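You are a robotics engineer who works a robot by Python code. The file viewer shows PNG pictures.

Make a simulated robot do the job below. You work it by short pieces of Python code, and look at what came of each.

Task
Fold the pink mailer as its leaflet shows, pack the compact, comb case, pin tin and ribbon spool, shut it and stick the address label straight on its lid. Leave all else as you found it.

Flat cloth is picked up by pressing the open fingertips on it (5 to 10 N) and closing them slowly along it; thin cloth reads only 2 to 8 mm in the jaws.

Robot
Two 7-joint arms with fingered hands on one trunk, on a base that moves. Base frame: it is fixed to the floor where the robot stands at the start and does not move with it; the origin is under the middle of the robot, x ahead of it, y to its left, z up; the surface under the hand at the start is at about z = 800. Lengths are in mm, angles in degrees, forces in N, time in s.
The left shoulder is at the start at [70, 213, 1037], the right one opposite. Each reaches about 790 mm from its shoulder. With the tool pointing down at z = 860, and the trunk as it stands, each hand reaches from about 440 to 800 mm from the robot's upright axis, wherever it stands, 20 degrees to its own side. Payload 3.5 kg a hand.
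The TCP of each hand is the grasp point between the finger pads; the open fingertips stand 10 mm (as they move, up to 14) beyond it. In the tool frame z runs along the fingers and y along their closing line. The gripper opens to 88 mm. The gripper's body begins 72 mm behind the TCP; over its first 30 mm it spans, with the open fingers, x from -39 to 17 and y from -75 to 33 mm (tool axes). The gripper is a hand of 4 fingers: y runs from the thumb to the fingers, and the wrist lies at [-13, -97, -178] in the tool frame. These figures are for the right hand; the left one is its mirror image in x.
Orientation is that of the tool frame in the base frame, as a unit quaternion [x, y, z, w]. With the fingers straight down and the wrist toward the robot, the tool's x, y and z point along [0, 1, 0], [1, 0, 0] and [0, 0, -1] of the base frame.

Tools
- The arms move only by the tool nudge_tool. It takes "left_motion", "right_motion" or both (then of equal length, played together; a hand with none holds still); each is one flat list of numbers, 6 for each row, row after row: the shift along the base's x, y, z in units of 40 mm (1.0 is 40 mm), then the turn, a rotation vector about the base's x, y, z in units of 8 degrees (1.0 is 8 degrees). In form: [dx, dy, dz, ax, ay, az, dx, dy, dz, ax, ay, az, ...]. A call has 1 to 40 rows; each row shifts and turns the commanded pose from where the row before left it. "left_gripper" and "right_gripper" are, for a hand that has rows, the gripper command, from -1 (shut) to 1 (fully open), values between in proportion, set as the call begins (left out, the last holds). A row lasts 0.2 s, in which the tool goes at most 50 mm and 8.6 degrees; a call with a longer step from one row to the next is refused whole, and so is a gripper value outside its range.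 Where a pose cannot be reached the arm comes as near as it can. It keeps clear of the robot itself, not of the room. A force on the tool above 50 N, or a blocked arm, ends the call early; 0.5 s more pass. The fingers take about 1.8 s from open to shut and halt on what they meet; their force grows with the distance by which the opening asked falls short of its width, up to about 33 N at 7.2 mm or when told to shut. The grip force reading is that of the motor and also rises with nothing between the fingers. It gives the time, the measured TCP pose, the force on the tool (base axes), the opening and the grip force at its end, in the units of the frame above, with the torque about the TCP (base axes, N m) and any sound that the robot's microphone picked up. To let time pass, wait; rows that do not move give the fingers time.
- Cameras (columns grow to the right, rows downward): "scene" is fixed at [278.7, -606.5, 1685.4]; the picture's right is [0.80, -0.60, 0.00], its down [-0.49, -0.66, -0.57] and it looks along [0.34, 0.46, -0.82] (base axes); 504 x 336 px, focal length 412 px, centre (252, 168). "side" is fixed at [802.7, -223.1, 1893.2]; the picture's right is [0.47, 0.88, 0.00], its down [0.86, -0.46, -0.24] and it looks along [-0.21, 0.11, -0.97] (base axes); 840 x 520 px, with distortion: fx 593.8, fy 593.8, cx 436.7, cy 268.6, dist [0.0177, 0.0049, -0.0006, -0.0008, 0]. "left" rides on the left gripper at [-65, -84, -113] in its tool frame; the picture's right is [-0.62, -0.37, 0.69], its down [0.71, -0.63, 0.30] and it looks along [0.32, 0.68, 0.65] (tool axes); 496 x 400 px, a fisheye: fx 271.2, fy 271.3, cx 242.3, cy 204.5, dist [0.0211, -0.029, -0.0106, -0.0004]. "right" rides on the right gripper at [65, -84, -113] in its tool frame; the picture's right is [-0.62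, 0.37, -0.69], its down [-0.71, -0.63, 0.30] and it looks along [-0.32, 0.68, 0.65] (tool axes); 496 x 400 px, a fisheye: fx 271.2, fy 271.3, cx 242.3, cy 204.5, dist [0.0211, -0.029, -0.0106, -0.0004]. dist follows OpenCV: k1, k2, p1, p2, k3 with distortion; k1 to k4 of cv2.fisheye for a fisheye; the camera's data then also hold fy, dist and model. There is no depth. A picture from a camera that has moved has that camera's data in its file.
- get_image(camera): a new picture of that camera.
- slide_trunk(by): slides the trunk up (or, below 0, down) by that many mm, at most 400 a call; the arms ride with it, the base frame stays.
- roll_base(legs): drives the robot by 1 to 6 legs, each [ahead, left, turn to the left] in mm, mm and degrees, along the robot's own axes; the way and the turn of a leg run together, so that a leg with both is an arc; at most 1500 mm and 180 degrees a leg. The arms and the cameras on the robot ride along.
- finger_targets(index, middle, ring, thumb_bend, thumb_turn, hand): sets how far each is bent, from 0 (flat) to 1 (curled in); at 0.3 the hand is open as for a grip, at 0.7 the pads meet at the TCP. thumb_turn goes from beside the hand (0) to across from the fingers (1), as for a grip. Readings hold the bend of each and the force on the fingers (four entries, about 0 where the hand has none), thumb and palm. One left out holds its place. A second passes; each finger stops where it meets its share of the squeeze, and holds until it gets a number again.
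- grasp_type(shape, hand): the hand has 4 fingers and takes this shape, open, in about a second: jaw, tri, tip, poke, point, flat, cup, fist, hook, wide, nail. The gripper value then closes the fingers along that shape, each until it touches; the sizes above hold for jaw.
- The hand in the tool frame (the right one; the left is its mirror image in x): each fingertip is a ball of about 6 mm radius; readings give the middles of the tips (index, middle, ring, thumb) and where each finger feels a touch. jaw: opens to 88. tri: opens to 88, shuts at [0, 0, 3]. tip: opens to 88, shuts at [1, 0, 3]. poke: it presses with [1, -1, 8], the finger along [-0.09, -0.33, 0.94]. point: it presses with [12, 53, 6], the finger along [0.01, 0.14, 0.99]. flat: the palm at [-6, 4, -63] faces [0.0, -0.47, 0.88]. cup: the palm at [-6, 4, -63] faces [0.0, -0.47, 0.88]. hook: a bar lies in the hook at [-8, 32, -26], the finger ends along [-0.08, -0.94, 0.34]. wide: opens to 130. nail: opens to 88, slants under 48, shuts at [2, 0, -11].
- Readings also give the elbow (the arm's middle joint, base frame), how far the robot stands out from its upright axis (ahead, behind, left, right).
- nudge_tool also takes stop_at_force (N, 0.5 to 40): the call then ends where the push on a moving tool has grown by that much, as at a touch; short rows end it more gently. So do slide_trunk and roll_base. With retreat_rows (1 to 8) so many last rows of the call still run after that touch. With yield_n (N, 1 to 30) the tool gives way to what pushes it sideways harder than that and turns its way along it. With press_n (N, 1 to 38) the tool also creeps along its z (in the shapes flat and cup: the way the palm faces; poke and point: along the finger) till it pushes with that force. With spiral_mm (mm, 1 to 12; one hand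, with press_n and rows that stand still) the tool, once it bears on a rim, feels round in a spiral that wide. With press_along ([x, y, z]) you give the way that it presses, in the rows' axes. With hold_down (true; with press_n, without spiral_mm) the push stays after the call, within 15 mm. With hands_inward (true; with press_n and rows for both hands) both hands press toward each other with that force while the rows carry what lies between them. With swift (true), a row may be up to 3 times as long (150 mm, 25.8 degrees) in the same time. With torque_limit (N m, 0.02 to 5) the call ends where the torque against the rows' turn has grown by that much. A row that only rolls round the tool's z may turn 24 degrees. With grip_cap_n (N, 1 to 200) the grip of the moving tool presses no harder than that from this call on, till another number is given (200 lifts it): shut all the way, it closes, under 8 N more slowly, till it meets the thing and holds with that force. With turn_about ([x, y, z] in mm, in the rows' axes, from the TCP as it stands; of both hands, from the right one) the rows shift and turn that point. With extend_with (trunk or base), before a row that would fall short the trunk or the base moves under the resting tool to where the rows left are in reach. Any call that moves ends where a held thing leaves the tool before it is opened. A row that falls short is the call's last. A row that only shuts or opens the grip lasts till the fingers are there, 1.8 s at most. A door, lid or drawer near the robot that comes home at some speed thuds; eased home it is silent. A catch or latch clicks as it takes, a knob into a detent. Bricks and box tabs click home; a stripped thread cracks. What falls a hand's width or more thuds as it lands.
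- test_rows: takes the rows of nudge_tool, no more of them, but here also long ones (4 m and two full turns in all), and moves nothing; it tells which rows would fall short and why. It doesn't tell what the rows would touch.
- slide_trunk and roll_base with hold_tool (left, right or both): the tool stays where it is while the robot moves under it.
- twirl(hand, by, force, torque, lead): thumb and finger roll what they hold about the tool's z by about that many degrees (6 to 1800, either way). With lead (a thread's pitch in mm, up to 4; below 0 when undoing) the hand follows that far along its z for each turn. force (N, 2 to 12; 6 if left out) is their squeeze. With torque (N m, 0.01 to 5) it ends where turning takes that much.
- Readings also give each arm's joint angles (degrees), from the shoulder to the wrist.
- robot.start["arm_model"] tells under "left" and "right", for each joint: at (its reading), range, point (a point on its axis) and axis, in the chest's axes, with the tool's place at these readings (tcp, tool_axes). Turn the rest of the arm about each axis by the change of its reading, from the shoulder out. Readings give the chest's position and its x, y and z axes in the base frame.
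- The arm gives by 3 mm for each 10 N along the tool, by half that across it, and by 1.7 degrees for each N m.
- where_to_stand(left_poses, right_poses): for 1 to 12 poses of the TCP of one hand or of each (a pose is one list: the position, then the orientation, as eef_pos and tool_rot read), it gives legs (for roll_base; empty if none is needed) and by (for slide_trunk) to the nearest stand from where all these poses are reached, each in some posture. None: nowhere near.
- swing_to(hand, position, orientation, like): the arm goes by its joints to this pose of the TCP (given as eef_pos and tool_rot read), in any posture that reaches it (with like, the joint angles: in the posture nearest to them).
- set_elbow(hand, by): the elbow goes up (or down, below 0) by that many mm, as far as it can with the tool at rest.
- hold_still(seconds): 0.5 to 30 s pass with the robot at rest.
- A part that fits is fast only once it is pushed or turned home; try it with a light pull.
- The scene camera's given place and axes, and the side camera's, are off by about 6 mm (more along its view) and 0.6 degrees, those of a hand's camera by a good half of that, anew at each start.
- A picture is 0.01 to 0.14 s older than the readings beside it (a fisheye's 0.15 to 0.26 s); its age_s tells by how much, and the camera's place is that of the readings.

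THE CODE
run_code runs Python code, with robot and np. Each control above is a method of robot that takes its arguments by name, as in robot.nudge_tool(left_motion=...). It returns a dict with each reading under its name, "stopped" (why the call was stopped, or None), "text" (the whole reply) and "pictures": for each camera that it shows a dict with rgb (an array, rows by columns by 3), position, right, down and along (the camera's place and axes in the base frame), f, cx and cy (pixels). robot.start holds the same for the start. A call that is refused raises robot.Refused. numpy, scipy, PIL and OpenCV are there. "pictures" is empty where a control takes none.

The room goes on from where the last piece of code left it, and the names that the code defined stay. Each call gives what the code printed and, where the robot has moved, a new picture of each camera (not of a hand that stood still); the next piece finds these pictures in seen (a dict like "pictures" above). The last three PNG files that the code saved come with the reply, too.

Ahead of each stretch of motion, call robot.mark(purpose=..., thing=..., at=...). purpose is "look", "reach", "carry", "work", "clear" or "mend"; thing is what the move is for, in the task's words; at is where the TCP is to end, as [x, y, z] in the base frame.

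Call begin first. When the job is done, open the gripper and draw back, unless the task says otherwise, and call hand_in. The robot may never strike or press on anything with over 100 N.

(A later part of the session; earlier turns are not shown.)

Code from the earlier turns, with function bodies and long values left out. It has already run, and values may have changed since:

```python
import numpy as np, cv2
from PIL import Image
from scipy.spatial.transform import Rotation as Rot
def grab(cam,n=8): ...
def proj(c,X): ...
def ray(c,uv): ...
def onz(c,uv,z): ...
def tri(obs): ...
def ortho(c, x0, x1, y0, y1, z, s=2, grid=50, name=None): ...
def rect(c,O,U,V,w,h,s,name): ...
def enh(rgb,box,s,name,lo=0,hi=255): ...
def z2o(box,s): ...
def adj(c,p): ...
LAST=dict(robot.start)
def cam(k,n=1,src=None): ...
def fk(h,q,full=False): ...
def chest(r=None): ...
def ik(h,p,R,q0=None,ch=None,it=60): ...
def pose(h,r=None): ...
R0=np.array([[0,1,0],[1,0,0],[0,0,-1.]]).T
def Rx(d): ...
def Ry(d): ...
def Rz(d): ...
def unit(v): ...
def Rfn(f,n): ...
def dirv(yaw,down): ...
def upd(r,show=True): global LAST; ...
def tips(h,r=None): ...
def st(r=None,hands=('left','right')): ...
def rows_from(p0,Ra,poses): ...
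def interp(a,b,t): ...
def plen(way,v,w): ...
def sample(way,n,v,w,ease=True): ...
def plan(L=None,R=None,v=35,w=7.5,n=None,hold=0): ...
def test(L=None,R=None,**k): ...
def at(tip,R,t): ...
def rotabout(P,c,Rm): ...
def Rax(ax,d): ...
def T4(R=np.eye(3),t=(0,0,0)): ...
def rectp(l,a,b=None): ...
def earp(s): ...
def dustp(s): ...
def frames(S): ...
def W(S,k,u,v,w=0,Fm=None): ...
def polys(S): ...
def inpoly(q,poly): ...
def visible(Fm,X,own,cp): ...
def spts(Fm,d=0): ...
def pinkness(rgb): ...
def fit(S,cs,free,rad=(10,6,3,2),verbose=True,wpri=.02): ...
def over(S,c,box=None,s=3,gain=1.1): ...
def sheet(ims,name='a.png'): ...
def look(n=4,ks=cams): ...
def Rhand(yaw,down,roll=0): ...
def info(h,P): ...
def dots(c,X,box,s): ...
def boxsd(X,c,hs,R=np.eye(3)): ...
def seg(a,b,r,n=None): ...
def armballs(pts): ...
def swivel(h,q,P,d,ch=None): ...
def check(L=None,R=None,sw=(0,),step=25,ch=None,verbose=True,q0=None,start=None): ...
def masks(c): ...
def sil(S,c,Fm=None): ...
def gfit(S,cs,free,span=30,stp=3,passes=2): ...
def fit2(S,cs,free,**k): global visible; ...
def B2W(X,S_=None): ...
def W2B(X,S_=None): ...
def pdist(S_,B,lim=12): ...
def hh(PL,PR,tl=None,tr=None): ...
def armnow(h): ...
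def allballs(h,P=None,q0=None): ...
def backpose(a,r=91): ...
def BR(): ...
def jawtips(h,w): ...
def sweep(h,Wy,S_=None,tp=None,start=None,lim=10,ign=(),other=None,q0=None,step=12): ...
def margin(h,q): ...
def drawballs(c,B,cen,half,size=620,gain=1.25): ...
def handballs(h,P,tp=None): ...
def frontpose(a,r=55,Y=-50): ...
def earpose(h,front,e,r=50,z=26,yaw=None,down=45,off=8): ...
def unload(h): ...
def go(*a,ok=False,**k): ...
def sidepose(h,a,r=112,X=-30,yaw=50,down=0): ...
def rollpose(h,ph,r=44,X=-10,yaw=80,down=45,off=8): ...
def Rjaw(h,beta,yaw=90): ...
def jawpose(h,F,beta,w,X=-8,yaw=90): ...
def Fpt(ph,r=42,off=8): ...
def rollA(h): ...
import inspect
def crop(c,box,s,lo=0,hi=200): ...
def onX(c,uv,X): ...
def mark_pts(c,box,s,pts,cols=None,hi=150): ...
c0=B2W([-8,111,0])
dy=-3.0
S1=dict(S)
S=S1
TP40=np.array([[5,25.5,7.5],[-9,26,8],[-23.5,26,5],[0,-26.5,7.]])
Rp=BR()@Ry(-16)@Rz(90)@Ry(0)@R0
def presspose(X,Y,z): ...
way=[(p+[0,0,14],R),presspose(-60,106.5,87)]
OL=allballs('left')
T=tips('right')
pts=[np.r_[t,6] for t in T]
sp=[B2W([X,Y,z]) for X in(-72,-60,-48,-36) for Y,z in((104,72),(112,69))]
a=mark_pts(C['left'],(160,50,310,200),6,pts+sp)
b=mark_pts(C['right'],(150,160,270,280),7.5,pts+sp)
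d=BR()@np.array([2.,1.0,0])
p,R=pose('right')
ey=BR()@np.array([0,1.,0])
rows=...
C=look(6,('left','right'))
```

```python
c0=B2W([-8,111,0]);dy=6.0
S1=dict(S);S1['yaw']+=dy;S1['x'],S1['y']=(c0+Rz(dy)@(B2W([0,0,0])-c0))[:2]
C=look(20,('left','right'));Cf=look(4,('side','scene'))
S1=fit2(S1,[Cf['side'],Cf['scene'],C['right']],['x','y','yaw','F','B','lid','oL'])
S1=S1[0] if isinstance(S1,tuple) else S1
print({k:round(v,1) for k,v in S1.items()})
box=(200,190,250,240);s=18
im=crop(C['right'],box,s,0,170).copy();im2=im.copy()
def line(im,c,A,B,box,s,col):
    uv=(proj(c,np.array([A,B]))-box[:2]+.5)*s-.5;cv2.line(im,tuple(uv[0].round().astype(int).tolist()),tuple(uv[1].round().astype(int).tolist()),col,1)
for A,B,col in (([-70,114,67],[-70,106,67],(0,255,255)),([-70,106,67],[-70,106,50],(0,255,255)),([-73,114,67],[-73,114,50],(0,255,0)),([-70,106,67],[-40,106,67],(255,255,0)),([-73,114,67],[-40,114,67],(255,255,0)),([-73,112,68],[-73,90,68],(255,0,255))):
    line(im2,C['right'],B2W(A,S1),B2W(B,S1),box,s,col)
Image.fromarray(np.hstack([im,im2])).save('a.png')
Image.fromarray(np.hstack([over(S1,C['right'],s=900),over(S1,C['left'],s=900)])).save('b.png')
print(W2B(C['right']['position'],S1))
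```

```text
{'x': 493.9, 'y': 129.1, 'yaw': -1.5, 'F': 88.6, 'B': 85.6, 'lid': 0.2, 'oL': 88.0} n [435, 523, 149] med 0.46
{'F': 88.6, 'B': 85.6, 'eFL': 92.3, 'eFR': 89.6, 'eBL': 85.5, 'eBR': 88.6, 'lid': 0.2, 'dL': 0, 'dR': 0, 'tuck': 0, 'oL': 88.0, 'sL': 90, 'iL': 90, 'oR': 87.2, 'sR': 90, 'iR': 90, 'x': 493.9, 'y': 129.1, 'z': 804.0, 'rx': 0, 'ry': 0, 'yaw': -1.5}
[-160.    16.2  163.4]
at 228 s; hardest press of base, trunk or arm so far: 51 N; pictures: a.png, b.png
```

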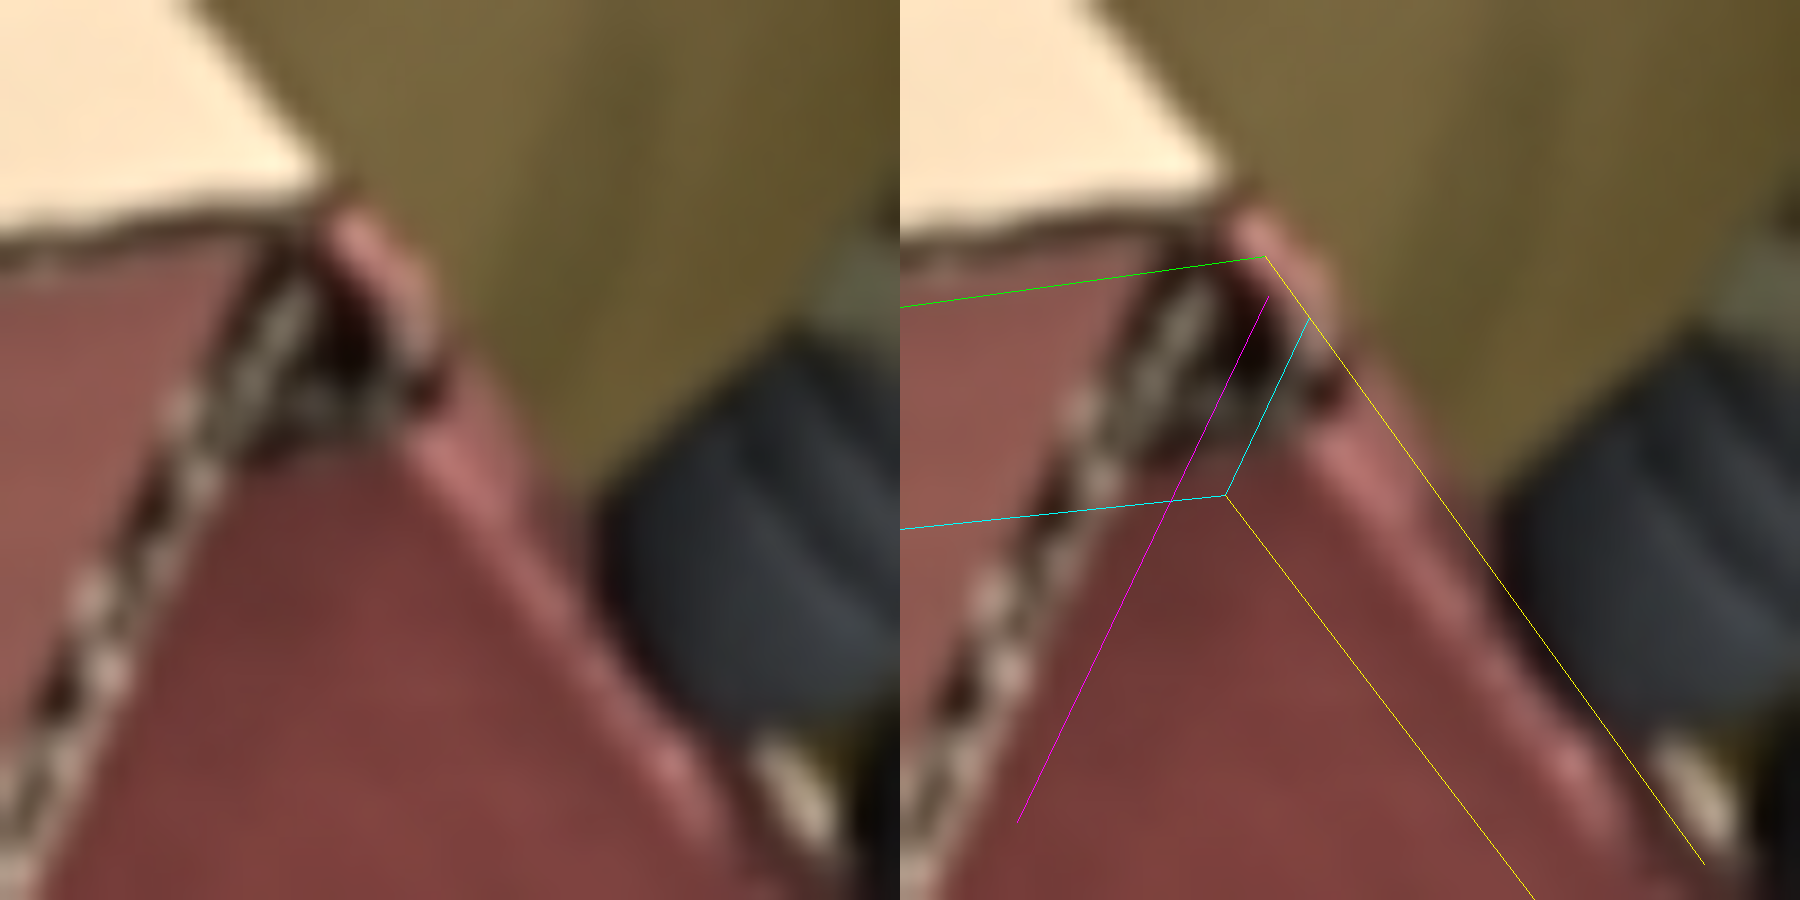

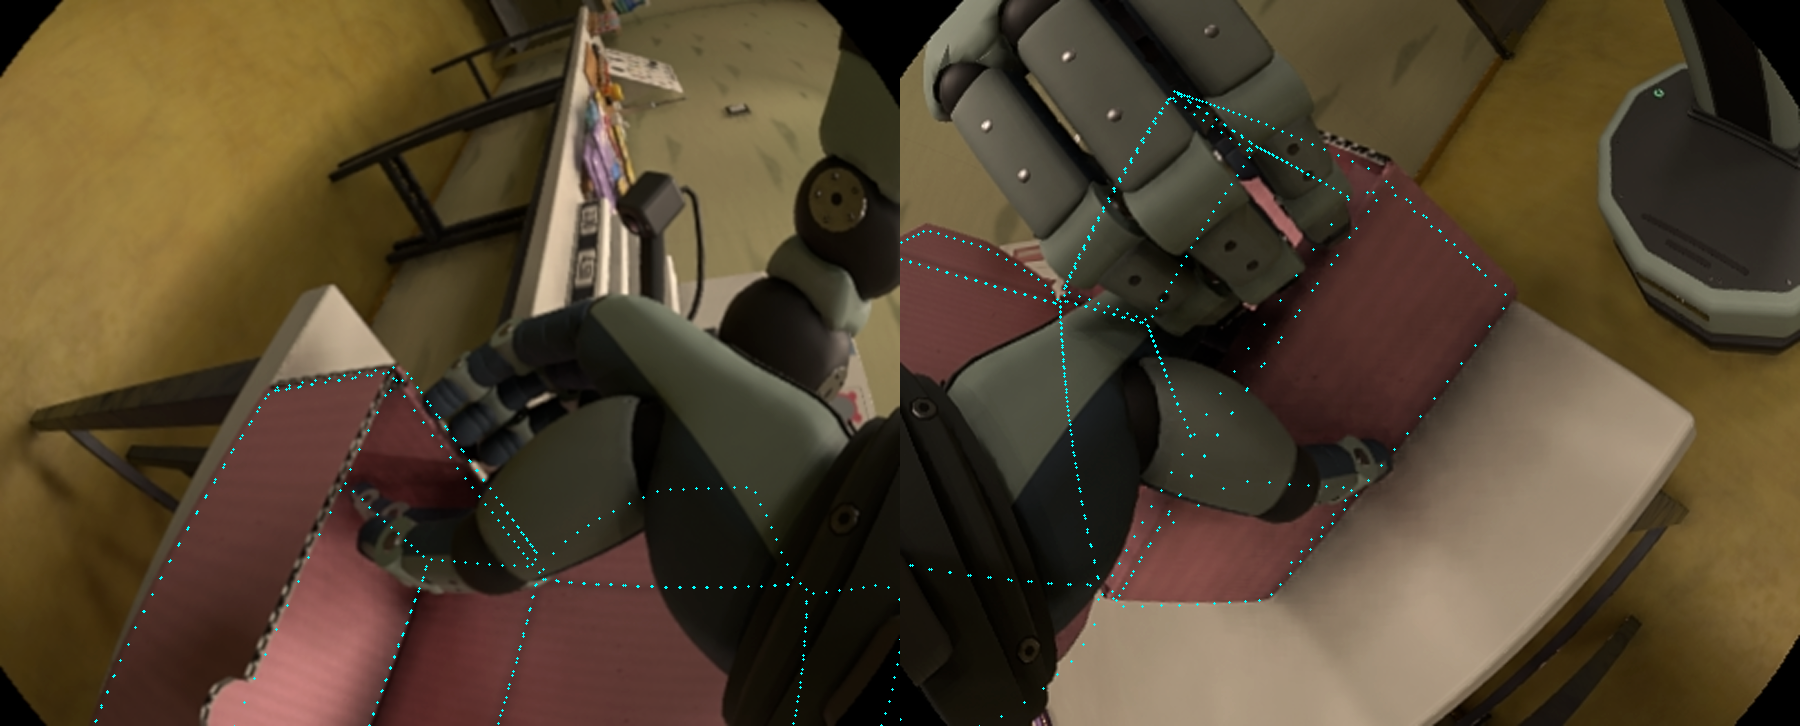

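```python
S=S1
def plane(c,a,b):
    n=np.cross(ray(c,np.array(a,float)),ray(c,np.array(b,float)));n/=np.linalg.norm(n);return n,n@c['position']
def edge_at(pl1,pl2,X):
    ex=BR()[:,0];A=np.array([pl1[0],pl2[0],ex]);return W2B(np.linalg.solve(A,[pl1[1],pl2[1],ex@B2W([X,0,0])]))
for off in ((0,0),(-0.8,3.3)):
    pl=plane(C['left'],np.array([545,238])/6+[160,50]-.42+off,np.array([355,515])/6+[160,50]-.42+off)
    pr=plane(C['right'],np.array([430,450])/18+[200,190]-.47,np.array([680,765])/18+[200,190]-.47)
    print(off,edge_at(pl,pr,-70).round(1),edge_at(pl,pr,-58).round(1),edge_at(pl,pr,-45).round(1))
print(W2B(tips('right')));print(W2B(tips('left')))
p,R=pose('right');print('touch',W2B(p+R@np.array(LAST['right_touch'][0])))
T=tips('right');pts=[np.r_[t,6] for t in T[:3]]
a=mark_pts(C['left'],(190,70,290,170),9,pts);b=mark_pts(C['right'],(205,190,280,265),12,pts)
Image.fromarray(np.hstack([a,b])).save('a.png')
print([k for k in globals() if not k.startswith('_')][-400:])
```

```text
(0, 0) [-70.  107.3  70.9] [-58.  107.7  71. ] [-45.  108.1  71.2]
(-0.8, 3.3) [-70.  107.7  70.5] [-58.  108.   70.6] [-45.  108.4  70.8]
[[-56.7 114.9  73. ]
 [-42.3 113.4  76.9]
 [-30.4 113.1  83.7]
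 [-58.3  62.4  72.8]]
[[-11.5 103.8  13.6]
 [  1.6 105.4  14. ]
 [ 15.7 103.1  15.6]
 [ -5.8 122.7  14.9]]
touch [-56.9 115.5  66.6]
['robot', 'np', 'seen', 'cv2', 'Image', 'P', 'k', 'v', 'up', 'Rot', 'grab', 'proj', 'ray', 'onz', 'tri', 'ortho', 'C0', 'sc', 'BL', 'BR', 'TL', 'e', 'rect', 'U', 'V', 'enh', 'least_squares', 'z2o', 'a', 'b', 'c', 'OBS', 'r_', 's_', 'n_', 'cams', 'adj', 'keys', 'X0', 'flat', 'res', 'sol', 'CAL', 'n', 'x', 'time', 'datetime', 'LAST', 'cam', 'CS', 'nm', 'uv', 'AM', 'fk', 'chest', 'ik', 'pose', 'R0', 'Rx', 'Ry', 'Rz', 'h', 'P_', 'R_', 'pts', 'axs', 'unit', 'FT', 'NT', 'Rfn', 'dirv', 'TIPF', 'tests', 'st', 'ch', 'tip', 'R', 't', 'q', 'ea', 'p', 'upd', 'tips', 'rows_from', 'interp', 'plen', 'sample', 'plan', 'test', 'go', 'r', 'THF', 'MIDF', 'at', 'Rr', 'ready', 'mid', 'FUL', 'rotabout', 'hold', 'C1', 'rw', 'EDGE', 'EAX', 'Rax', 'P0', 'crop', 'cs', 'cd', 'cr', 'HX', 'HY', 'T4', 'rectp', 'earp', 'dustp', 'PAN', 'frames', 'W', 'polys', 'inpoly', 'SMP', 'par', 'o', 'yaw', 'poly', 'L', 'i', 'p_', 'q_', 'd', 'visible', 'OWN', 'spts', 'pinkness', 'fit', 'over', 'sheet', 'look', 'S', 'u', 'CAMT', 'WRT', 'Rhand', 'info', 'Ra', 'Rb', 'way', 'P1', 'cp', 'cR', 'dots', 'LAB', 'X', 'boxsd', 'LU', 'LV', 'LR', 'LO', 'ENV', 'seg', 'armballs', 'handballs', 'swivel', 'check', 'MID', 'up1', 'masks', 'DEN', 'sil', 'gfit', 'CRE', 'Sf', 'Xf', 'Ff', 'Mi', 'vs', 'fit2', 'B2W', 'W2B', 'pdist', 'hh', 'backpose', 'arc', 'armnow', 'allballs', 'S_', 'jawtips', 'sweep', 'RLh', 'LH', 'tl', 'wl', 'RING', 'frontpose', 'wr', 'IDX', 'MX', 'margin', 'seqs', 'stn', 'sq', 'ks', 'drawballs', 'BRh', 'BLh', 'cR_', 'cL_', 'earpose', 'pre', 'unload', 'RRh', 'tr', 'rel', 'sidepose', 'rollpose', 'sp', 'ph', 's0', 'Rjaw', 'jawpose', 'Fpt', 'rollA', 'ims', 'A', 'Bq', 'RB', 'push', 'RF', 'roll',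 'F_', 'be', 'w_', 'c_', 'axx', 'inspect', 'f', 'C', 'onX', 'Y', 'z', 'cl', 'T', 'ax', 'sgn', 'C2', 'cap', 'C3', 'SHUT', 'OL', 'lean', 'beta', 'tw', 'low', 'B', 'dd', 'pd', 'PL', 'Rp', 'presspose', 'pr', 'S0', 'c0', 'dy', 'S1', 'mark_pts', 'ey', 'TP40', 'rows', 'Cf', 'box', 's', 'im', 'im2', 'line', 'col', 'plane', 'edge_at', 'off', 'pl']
at 228 s; hardest press of base, trunk or arm so far: 51 N; pictures: a.png
```

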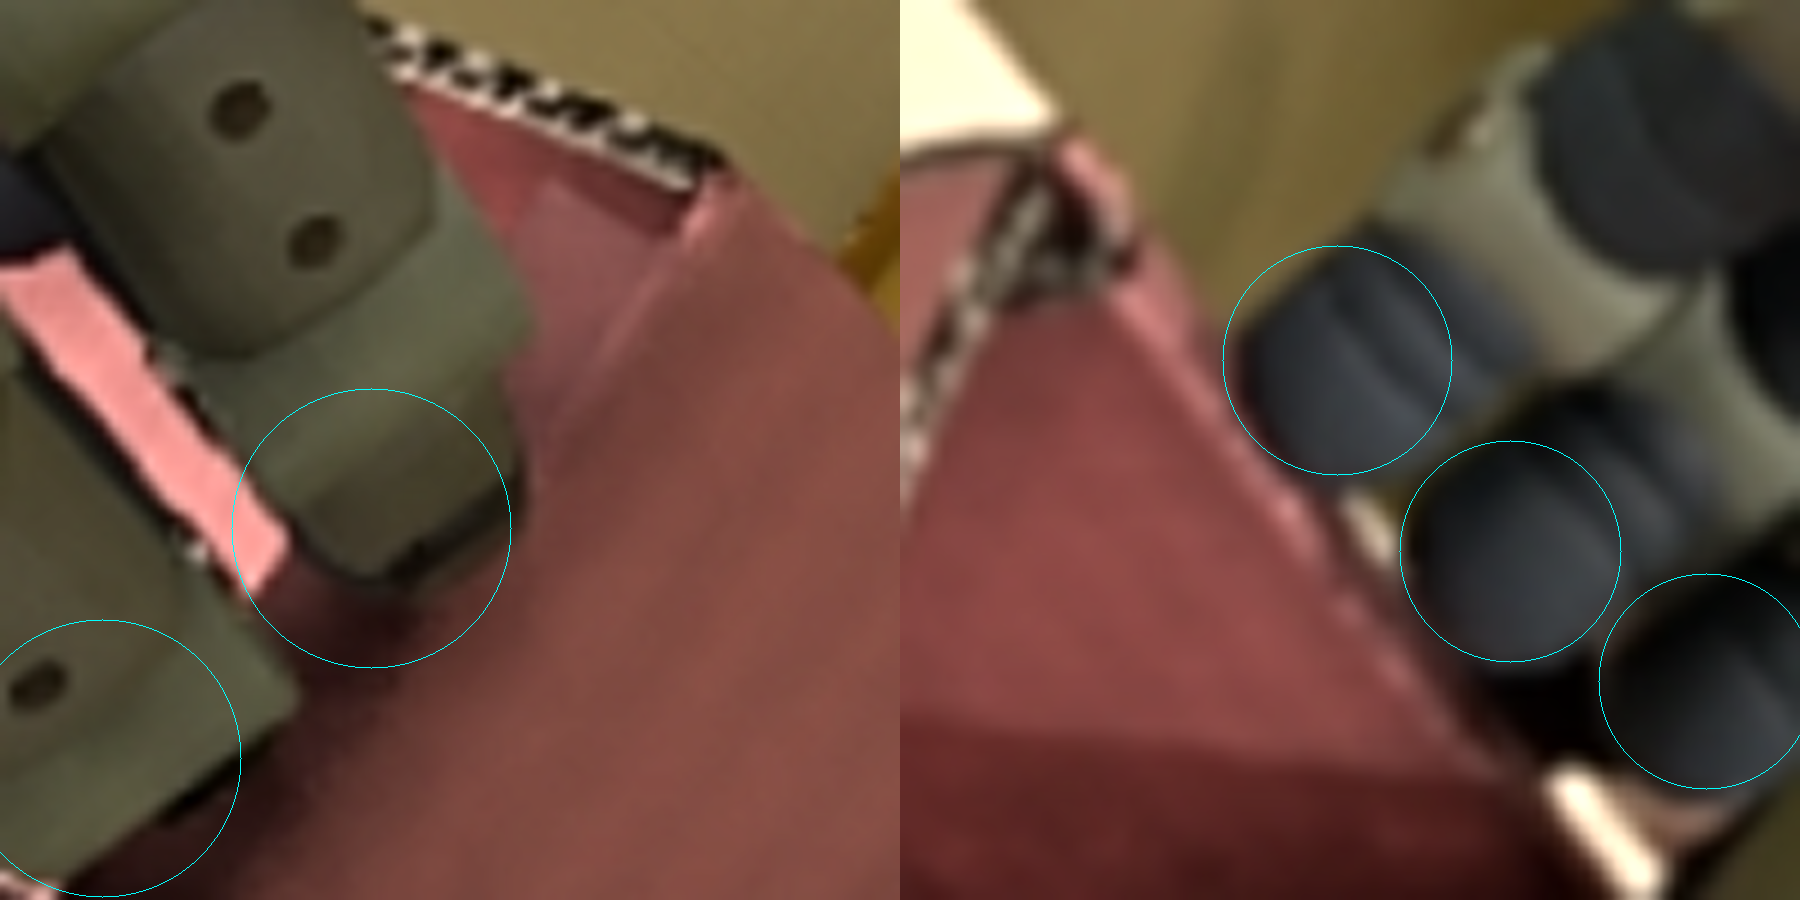

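```python
p,R=pose('right');ey=BR()@np.array([0,1.,0])
robot.mark(purpose='mend',thing='left side wall of the pink mailer',at=(p-6.5*ey).round().tolist())
rows=rows_from(p,R,[(p+[0,0,10],R),(p+[0,0,14]-1.5*ey,R),(p+[0,0,14]-6.0*ey,R)])+[0.]*6
r=upd(robot.nudge_tool(right_motion=rows))
print(W2B(tips('left')));print(W2B(tips('right')),LAST['right_touch'])
C=look(10,('left','right'))
T=tips('right');pts=[np.r_[t,6] for t in T[:3]]+[B2W([X,108,70.7]) for X in(-70,-60,-50,-40,-30)]
a=mark_pts(C['left'],(180,60,280,160),9,pts);b=mark_pts(C['right'],(195,190,270,265),12,pts)
Image.fromarray(np.hstack([a,b])).save('a.png')
```

```text
t 229.0 stopped: None
    right joints allow a turn about the tool's z of: [50.0, -70.0] | hardest press of base, trunk or arm so far: 51 N | stops so far: 1
   left [491.  246.1 820.4] F [ 0.3 -1.8 -2.1] w 8.4 ff [4.5, 2.1, 0.2, 0.1, 5.5, 0.1] q [112, 20, 25, 76, -2, -48, -104]
   right [436.5 212.4 886.8] F [-0.3  1.9  1.7] w 40.2 ff [2.0, 0.1, 0.0, 0.0, 0.0, 0.1] q [128, -7, 39, 98, 2, -1, -65]
[[-11.7 105.2  13.2]
 [  3.  106.3  13.9]
 [ 16.7 105.8  15.3]
 [ -5.3 122.3  15.3]]
[[-59.9 108.7  76.9]
 [-46.1 106.1  82.5]
 [-34.1 106.   89.2]
 [-62.   55.1  79.4]] [[9.3, 29.1, 10.3], None, None, None]
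at 229 s; hardest press of base, trunk or arm so far: 51 N; pictures: scene, right, side, a.png
```

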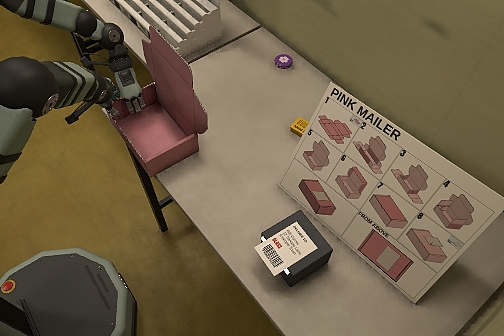

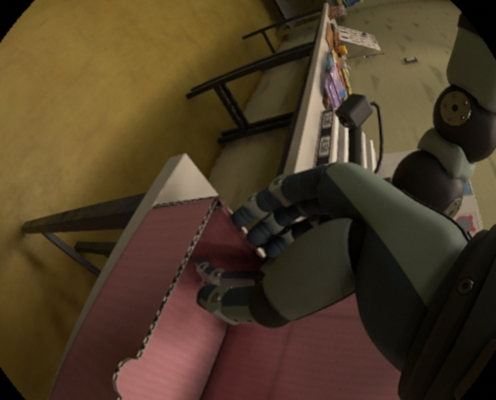

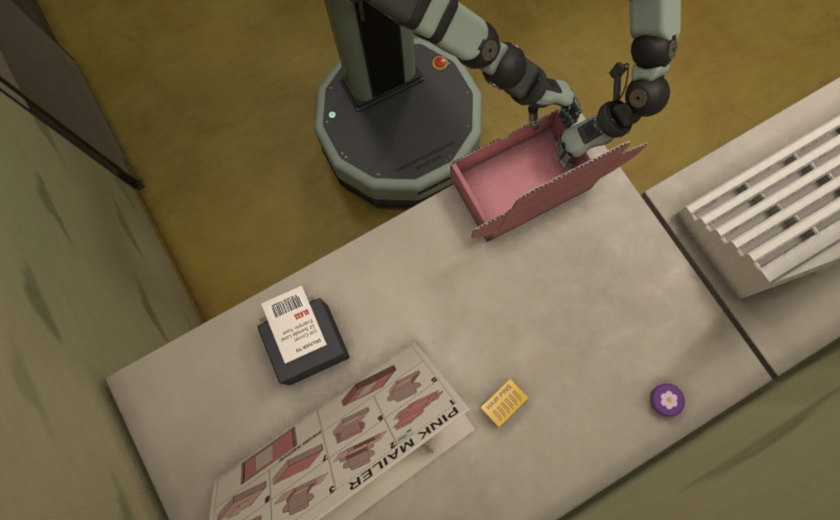

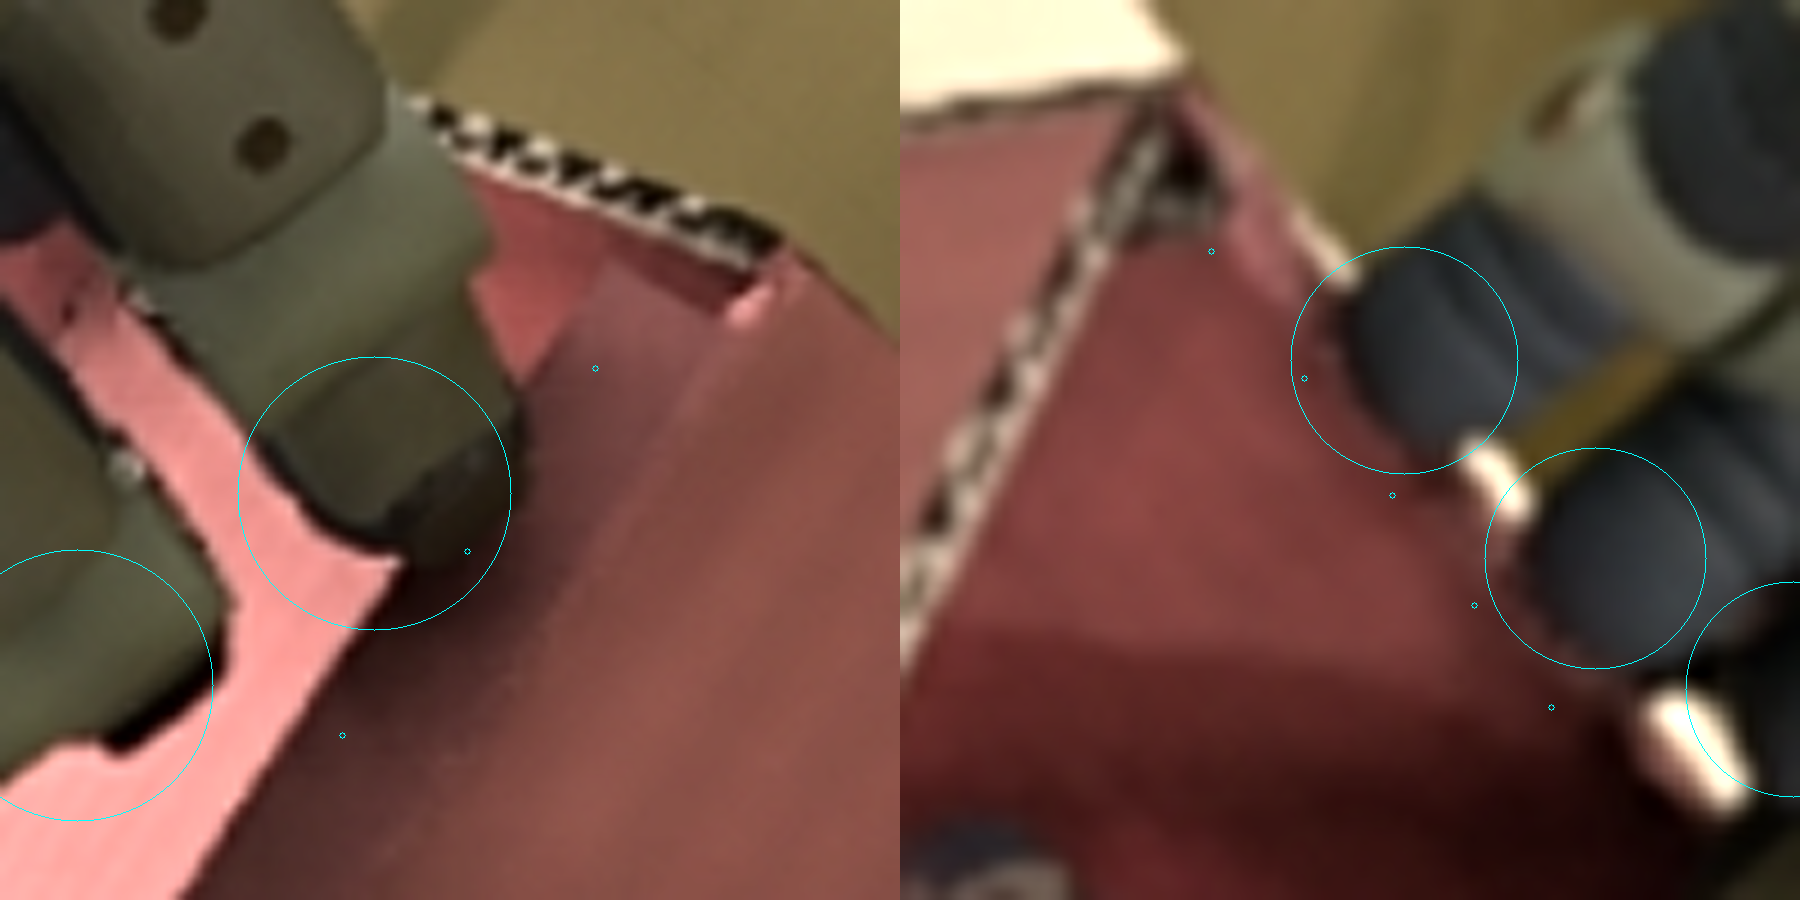

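```python
p,R=pose('right')
robot.mark(purpose='mend',thing='left side wall of the pink mailer',at=(p+[0,0,-7]).round().tolist())
rows=rows_from(p,R,[(p+[0,0,-z_],R) for z_ in (3,6,9,12,14.5)])+[0.]*12
r=upd(robot.nudge_tool(right_motion=rows))
print(W2B(tips('left')));print(W2B(tips('right')));p,R=pose('right')
if LAST['right_touch'][0]: print('touch',W2B(p+R@np.array(LAST['right_touch'][0])))
C=look(10,('left','right'))
T=tips('right');pts=[np.r_[t,6] for t in T[:3]]+[B2W([X,108,70.7]) for X in(-70,-60,-50,-40,-30)]
a=mark_pts(C['left'],(180,60,280,160),9,pts);b=mark_pts(C['right'],(195,190,270,265),12,pts)
Image.fromarray(np.hstack([a,b])).save('a.png')
```

```text
t 230.9 stopped: None
    right joints allow a turn about the tool's z of: [60.0, -70.0] | hardest press of base, trunk or arm so far: 51 N | stops so far: 1
   left [490.5 245.  818.8] F [ 1.8  0.5 -4.3] w 7.5 ff [3.7, 1.7, 0.2, 0.0, 6.0, 0.0] q [112, 20, 25, 75, -2, -48, -104]
   right [437.6 213.5 883.2] F [-1.9 -0.8 21.8] w 39.7 ff [20.6, 0.1, 0.1, 0.0, 0.0, 0.0] q [126, -6, 38, 98, 1, 0, -66]
[[-12.1 104.1  11.5]
 [  2.5 105.2  12.3]
 [ 15.4 103.8  14. ]
 [ -5.3 123.2  13.6]]
[[-59.4 107.6  75.8]
 [-45.  107.2  79.6]
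 [-33.  106.9  86.4]
 [-60.9  56.3  75.1]]
touch [-60.  108.7  67.6]
at 231 s; hardest press of base, trunk or arm so far: 51 N; pictures: scene, right, side, a.png
```

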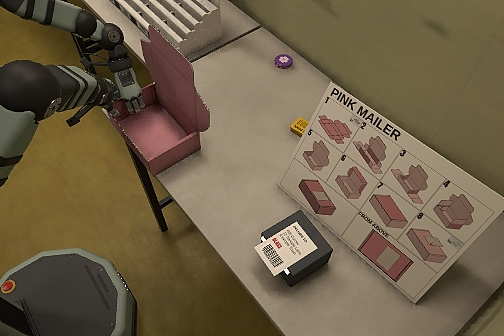

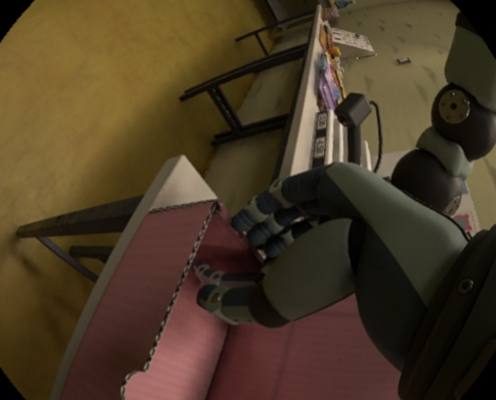

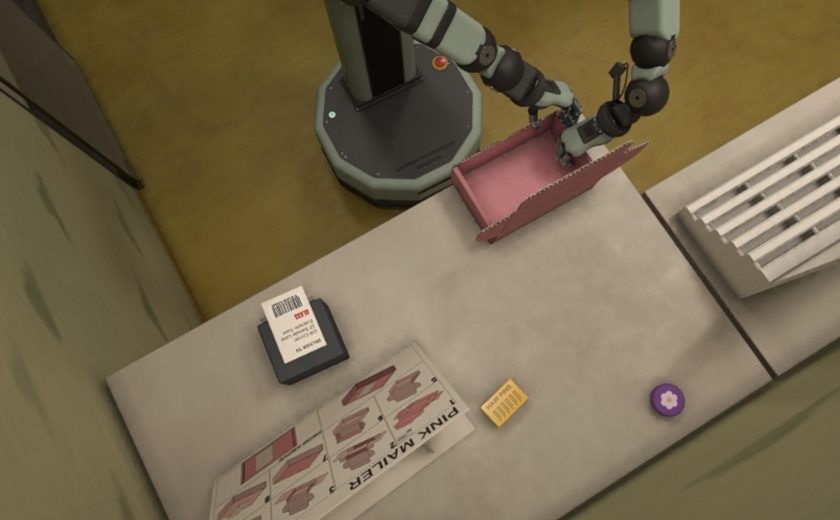

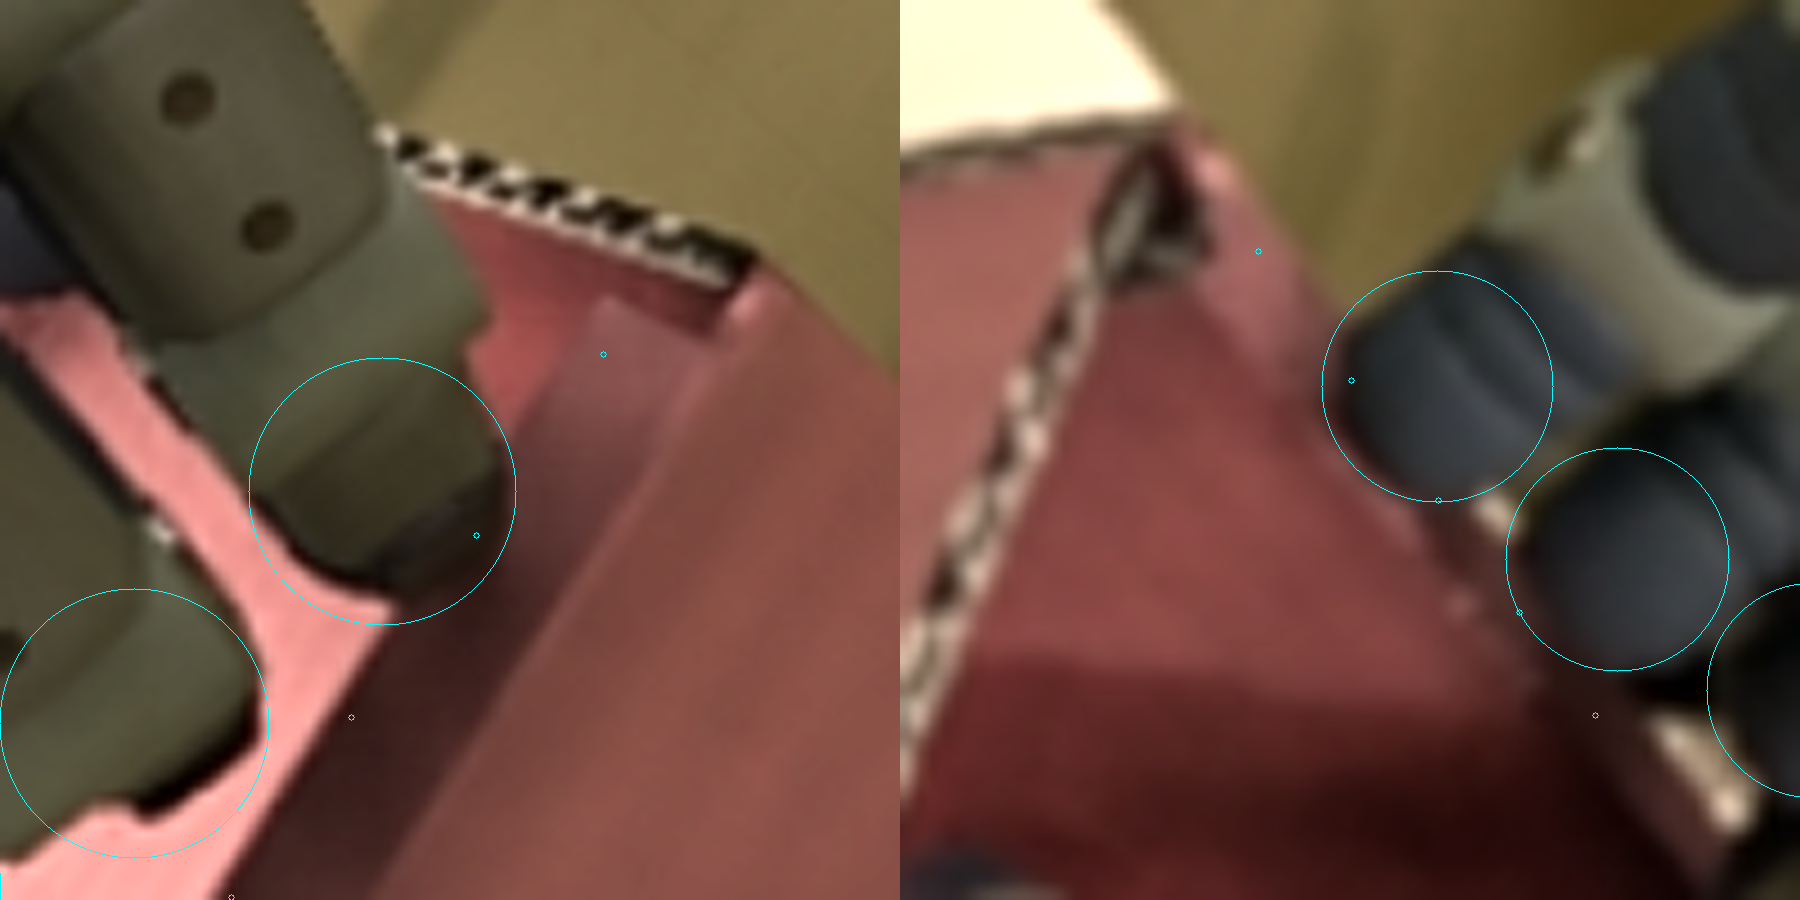

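```python
for w_ in (14,22):
    r=upd(robot.nudge_tool(left_motion=[0,0,0,0,0,0]*3,left_gripper=w_/44-1))
    print(W2B(tips('left')));print(W2B(tips('right')))
    if 'click' in r['text']: break
C=look(10,('left','right'))
T=tips('right');pts=[np.r_[t,6] for t in T[:3]]+[B2W([X,108,70.7]) for X in(-70,-60,-50,-40,-30)]
a=mark_pts(C['left'],(180,60,280,160),9,pts);b=mark_pts(C['right'],(160,180,310,330),6,pts)
Image.fromarray(np.hstack([a,b])).save('a.png')
```

```text
t 233.7 stopped: None
    left joints allow a turn about the tool's z of: [150.0, -80.0] | heard: click, click | hardest press of base, trunk or arm so far: 51 N | stops so far: 1
   left [491.  243.6 819.5] F [-0.6  0.  -0.3] w 12.1 ff [0.0, 0.0, 0.0, 0.0, 0.0, 0.0] q [111, 20, 25, 75, -2, -48, -104]
   right [439.7 213.5 882.8] F [-1.6 -1.3 21.1] w 39.7 ff [20.3, 0.1, 0.0, 0.0, 0.0, 0.0] q [126, -6, 38, 98, 1, 0, -66]
[[-13.  103.   12. ]
 [  3.1 101.1  12.4]
 [ 15.   98.5  14.4]
 [ -4.  127.8  13.5]]
[[-57.4 109.2  75.6]
 [-42.9 107.3  79.2]
 [-31.  107.   86.1]
 [-58.8  56.3  74.7]]
at 234 s; hardest press of base, trunk or arm so far: 51 N; pictures: scene, left, side, a.png
```

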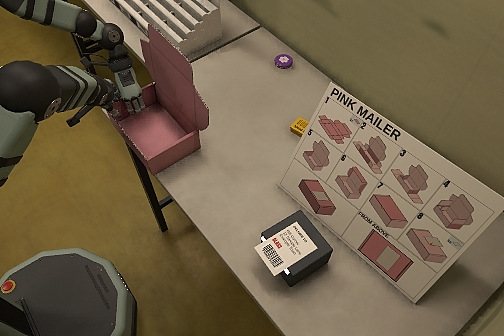

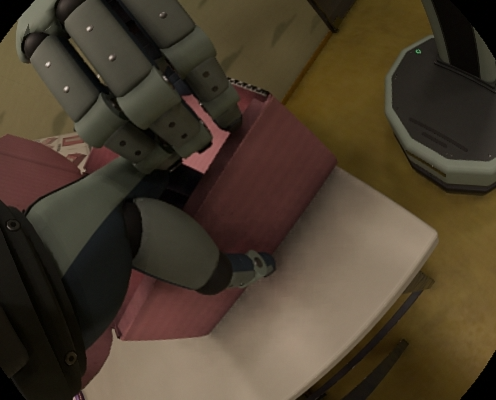

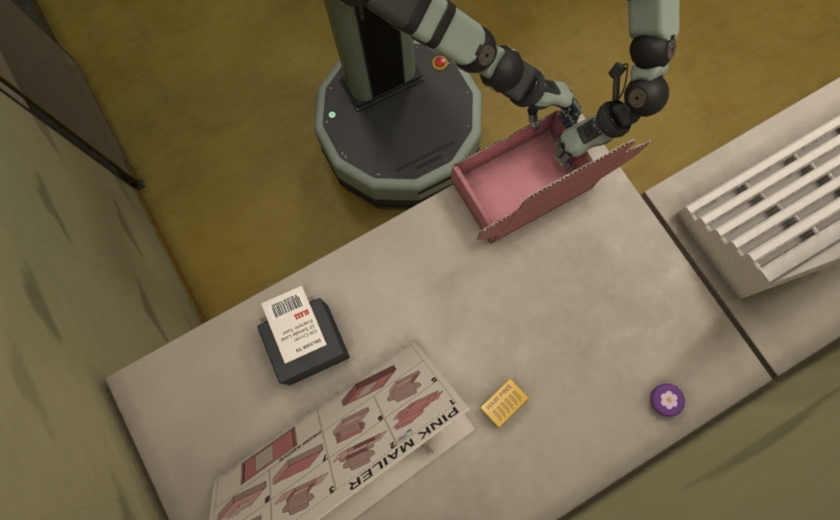

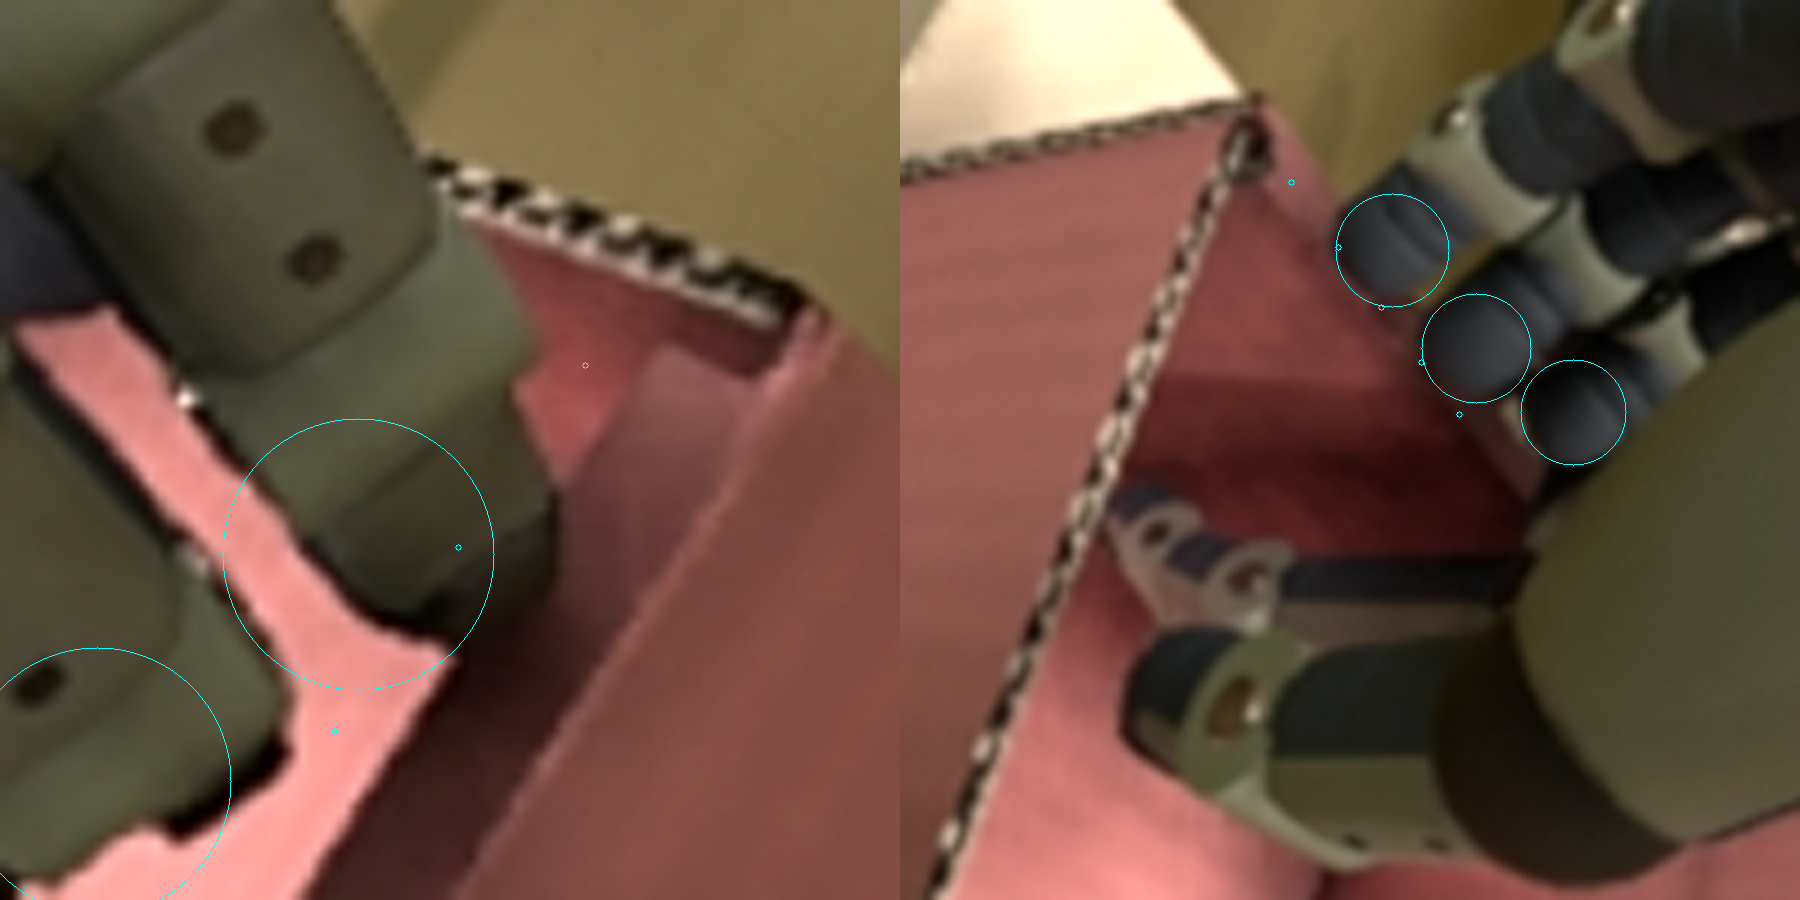

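```python
C=look(6)
S1=fit2(S,[C['side'],C['scene'],C['right']],['x','y','yaw','F','B','lid']);S=S1[0] if isinstance(S1,tuple) else S1
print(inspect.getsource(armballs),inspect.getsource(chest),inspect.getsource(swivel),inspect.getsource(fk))
def quat(R): return Rot.from_matrix(R).as_quat().round(4).tolist()
for L_,R_ in (([[977,148,812]+quat(R0)],[[843,-105,812]+quat(R0)]),(None,[[1000,-320,812]+quat(R0)]),(None,[[1150,-100,812]+quat(R0)]),([[1150,0,812]+quat(R0)],None)):
    kw={}
    if L_: kw['left_poses']=L_
    if R_: kw['right_poses']=R_
    try: r=robot.where_to_stand(**kw);print(r['text'][:400])
    except Exception as e: print(e)
P,Rt,pts,axs=fk('right',np.array(LAST['right_joint angles']),True);print(pts.round(),[np.linalg.norm(pts[i]-pts[j]).round() for i,j in((1,3),(3,5))])
for uv in ((372,99),(420,77),(345,88)):
    print([onz(C['side'],np.array(uv,float),z).round() for z in (200,300)])
Image.fromarray(cv2.resize(C['side']['rgb'][0:260,280:560],None,fx=4,fy=4,interpolation=cv2.INTER_CUBIC)).save('a.png')
```

```text
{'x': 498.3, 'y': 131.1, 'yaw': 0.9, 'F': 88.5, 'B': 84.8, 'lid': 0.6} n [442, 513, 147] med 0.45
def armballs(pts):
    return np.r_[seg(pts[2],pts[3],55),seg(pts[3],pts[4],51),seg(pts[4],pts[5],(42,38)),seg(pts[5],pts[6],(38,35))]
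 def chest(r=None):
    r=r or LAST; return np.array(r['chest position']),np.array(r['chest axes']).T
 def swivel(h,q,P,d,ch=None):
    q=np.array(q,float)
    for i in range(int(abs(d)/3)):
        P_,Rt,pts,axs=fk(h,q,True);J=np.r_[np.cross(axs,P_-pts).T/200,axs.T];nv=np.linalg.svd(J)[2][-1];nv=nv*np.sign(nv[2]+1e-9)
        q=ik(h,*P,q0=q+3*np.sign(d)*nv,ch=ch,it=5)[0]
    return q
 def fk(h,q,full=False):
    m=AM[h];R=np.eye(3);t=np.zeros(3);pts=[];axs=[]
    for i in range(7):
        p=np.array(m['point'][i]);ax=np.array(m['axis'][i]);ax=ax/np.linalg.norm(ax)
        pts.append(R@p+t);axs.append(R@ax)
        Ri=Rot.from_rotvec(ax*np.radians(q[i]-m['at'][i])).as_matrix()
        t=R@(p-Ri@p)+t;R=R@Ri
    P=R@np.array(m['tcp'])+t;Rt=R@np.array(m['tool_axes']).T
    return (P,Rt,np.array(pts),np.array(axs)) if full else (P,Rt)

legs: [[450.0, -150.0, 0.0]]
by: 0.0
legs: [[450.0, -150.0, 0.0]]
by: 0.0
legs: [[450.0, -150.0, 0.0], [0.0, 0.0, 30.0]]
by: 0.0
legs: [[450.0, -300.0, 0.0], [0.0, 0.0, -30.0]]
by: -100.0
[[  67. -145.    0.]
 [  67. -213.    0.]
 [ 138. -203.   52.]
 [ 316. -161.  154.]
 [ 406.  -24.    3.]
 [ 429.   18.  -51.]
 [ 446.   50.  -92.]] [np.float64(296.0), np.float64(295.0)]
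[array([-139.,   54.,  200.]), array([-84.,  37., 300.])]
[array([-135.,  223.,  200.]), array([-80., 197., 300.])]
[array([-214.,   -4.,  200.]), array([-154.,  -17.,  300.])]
at 234 s; hardest press of base, trunk or arm so far: 51 N; pictures: scene, side, a.png
```

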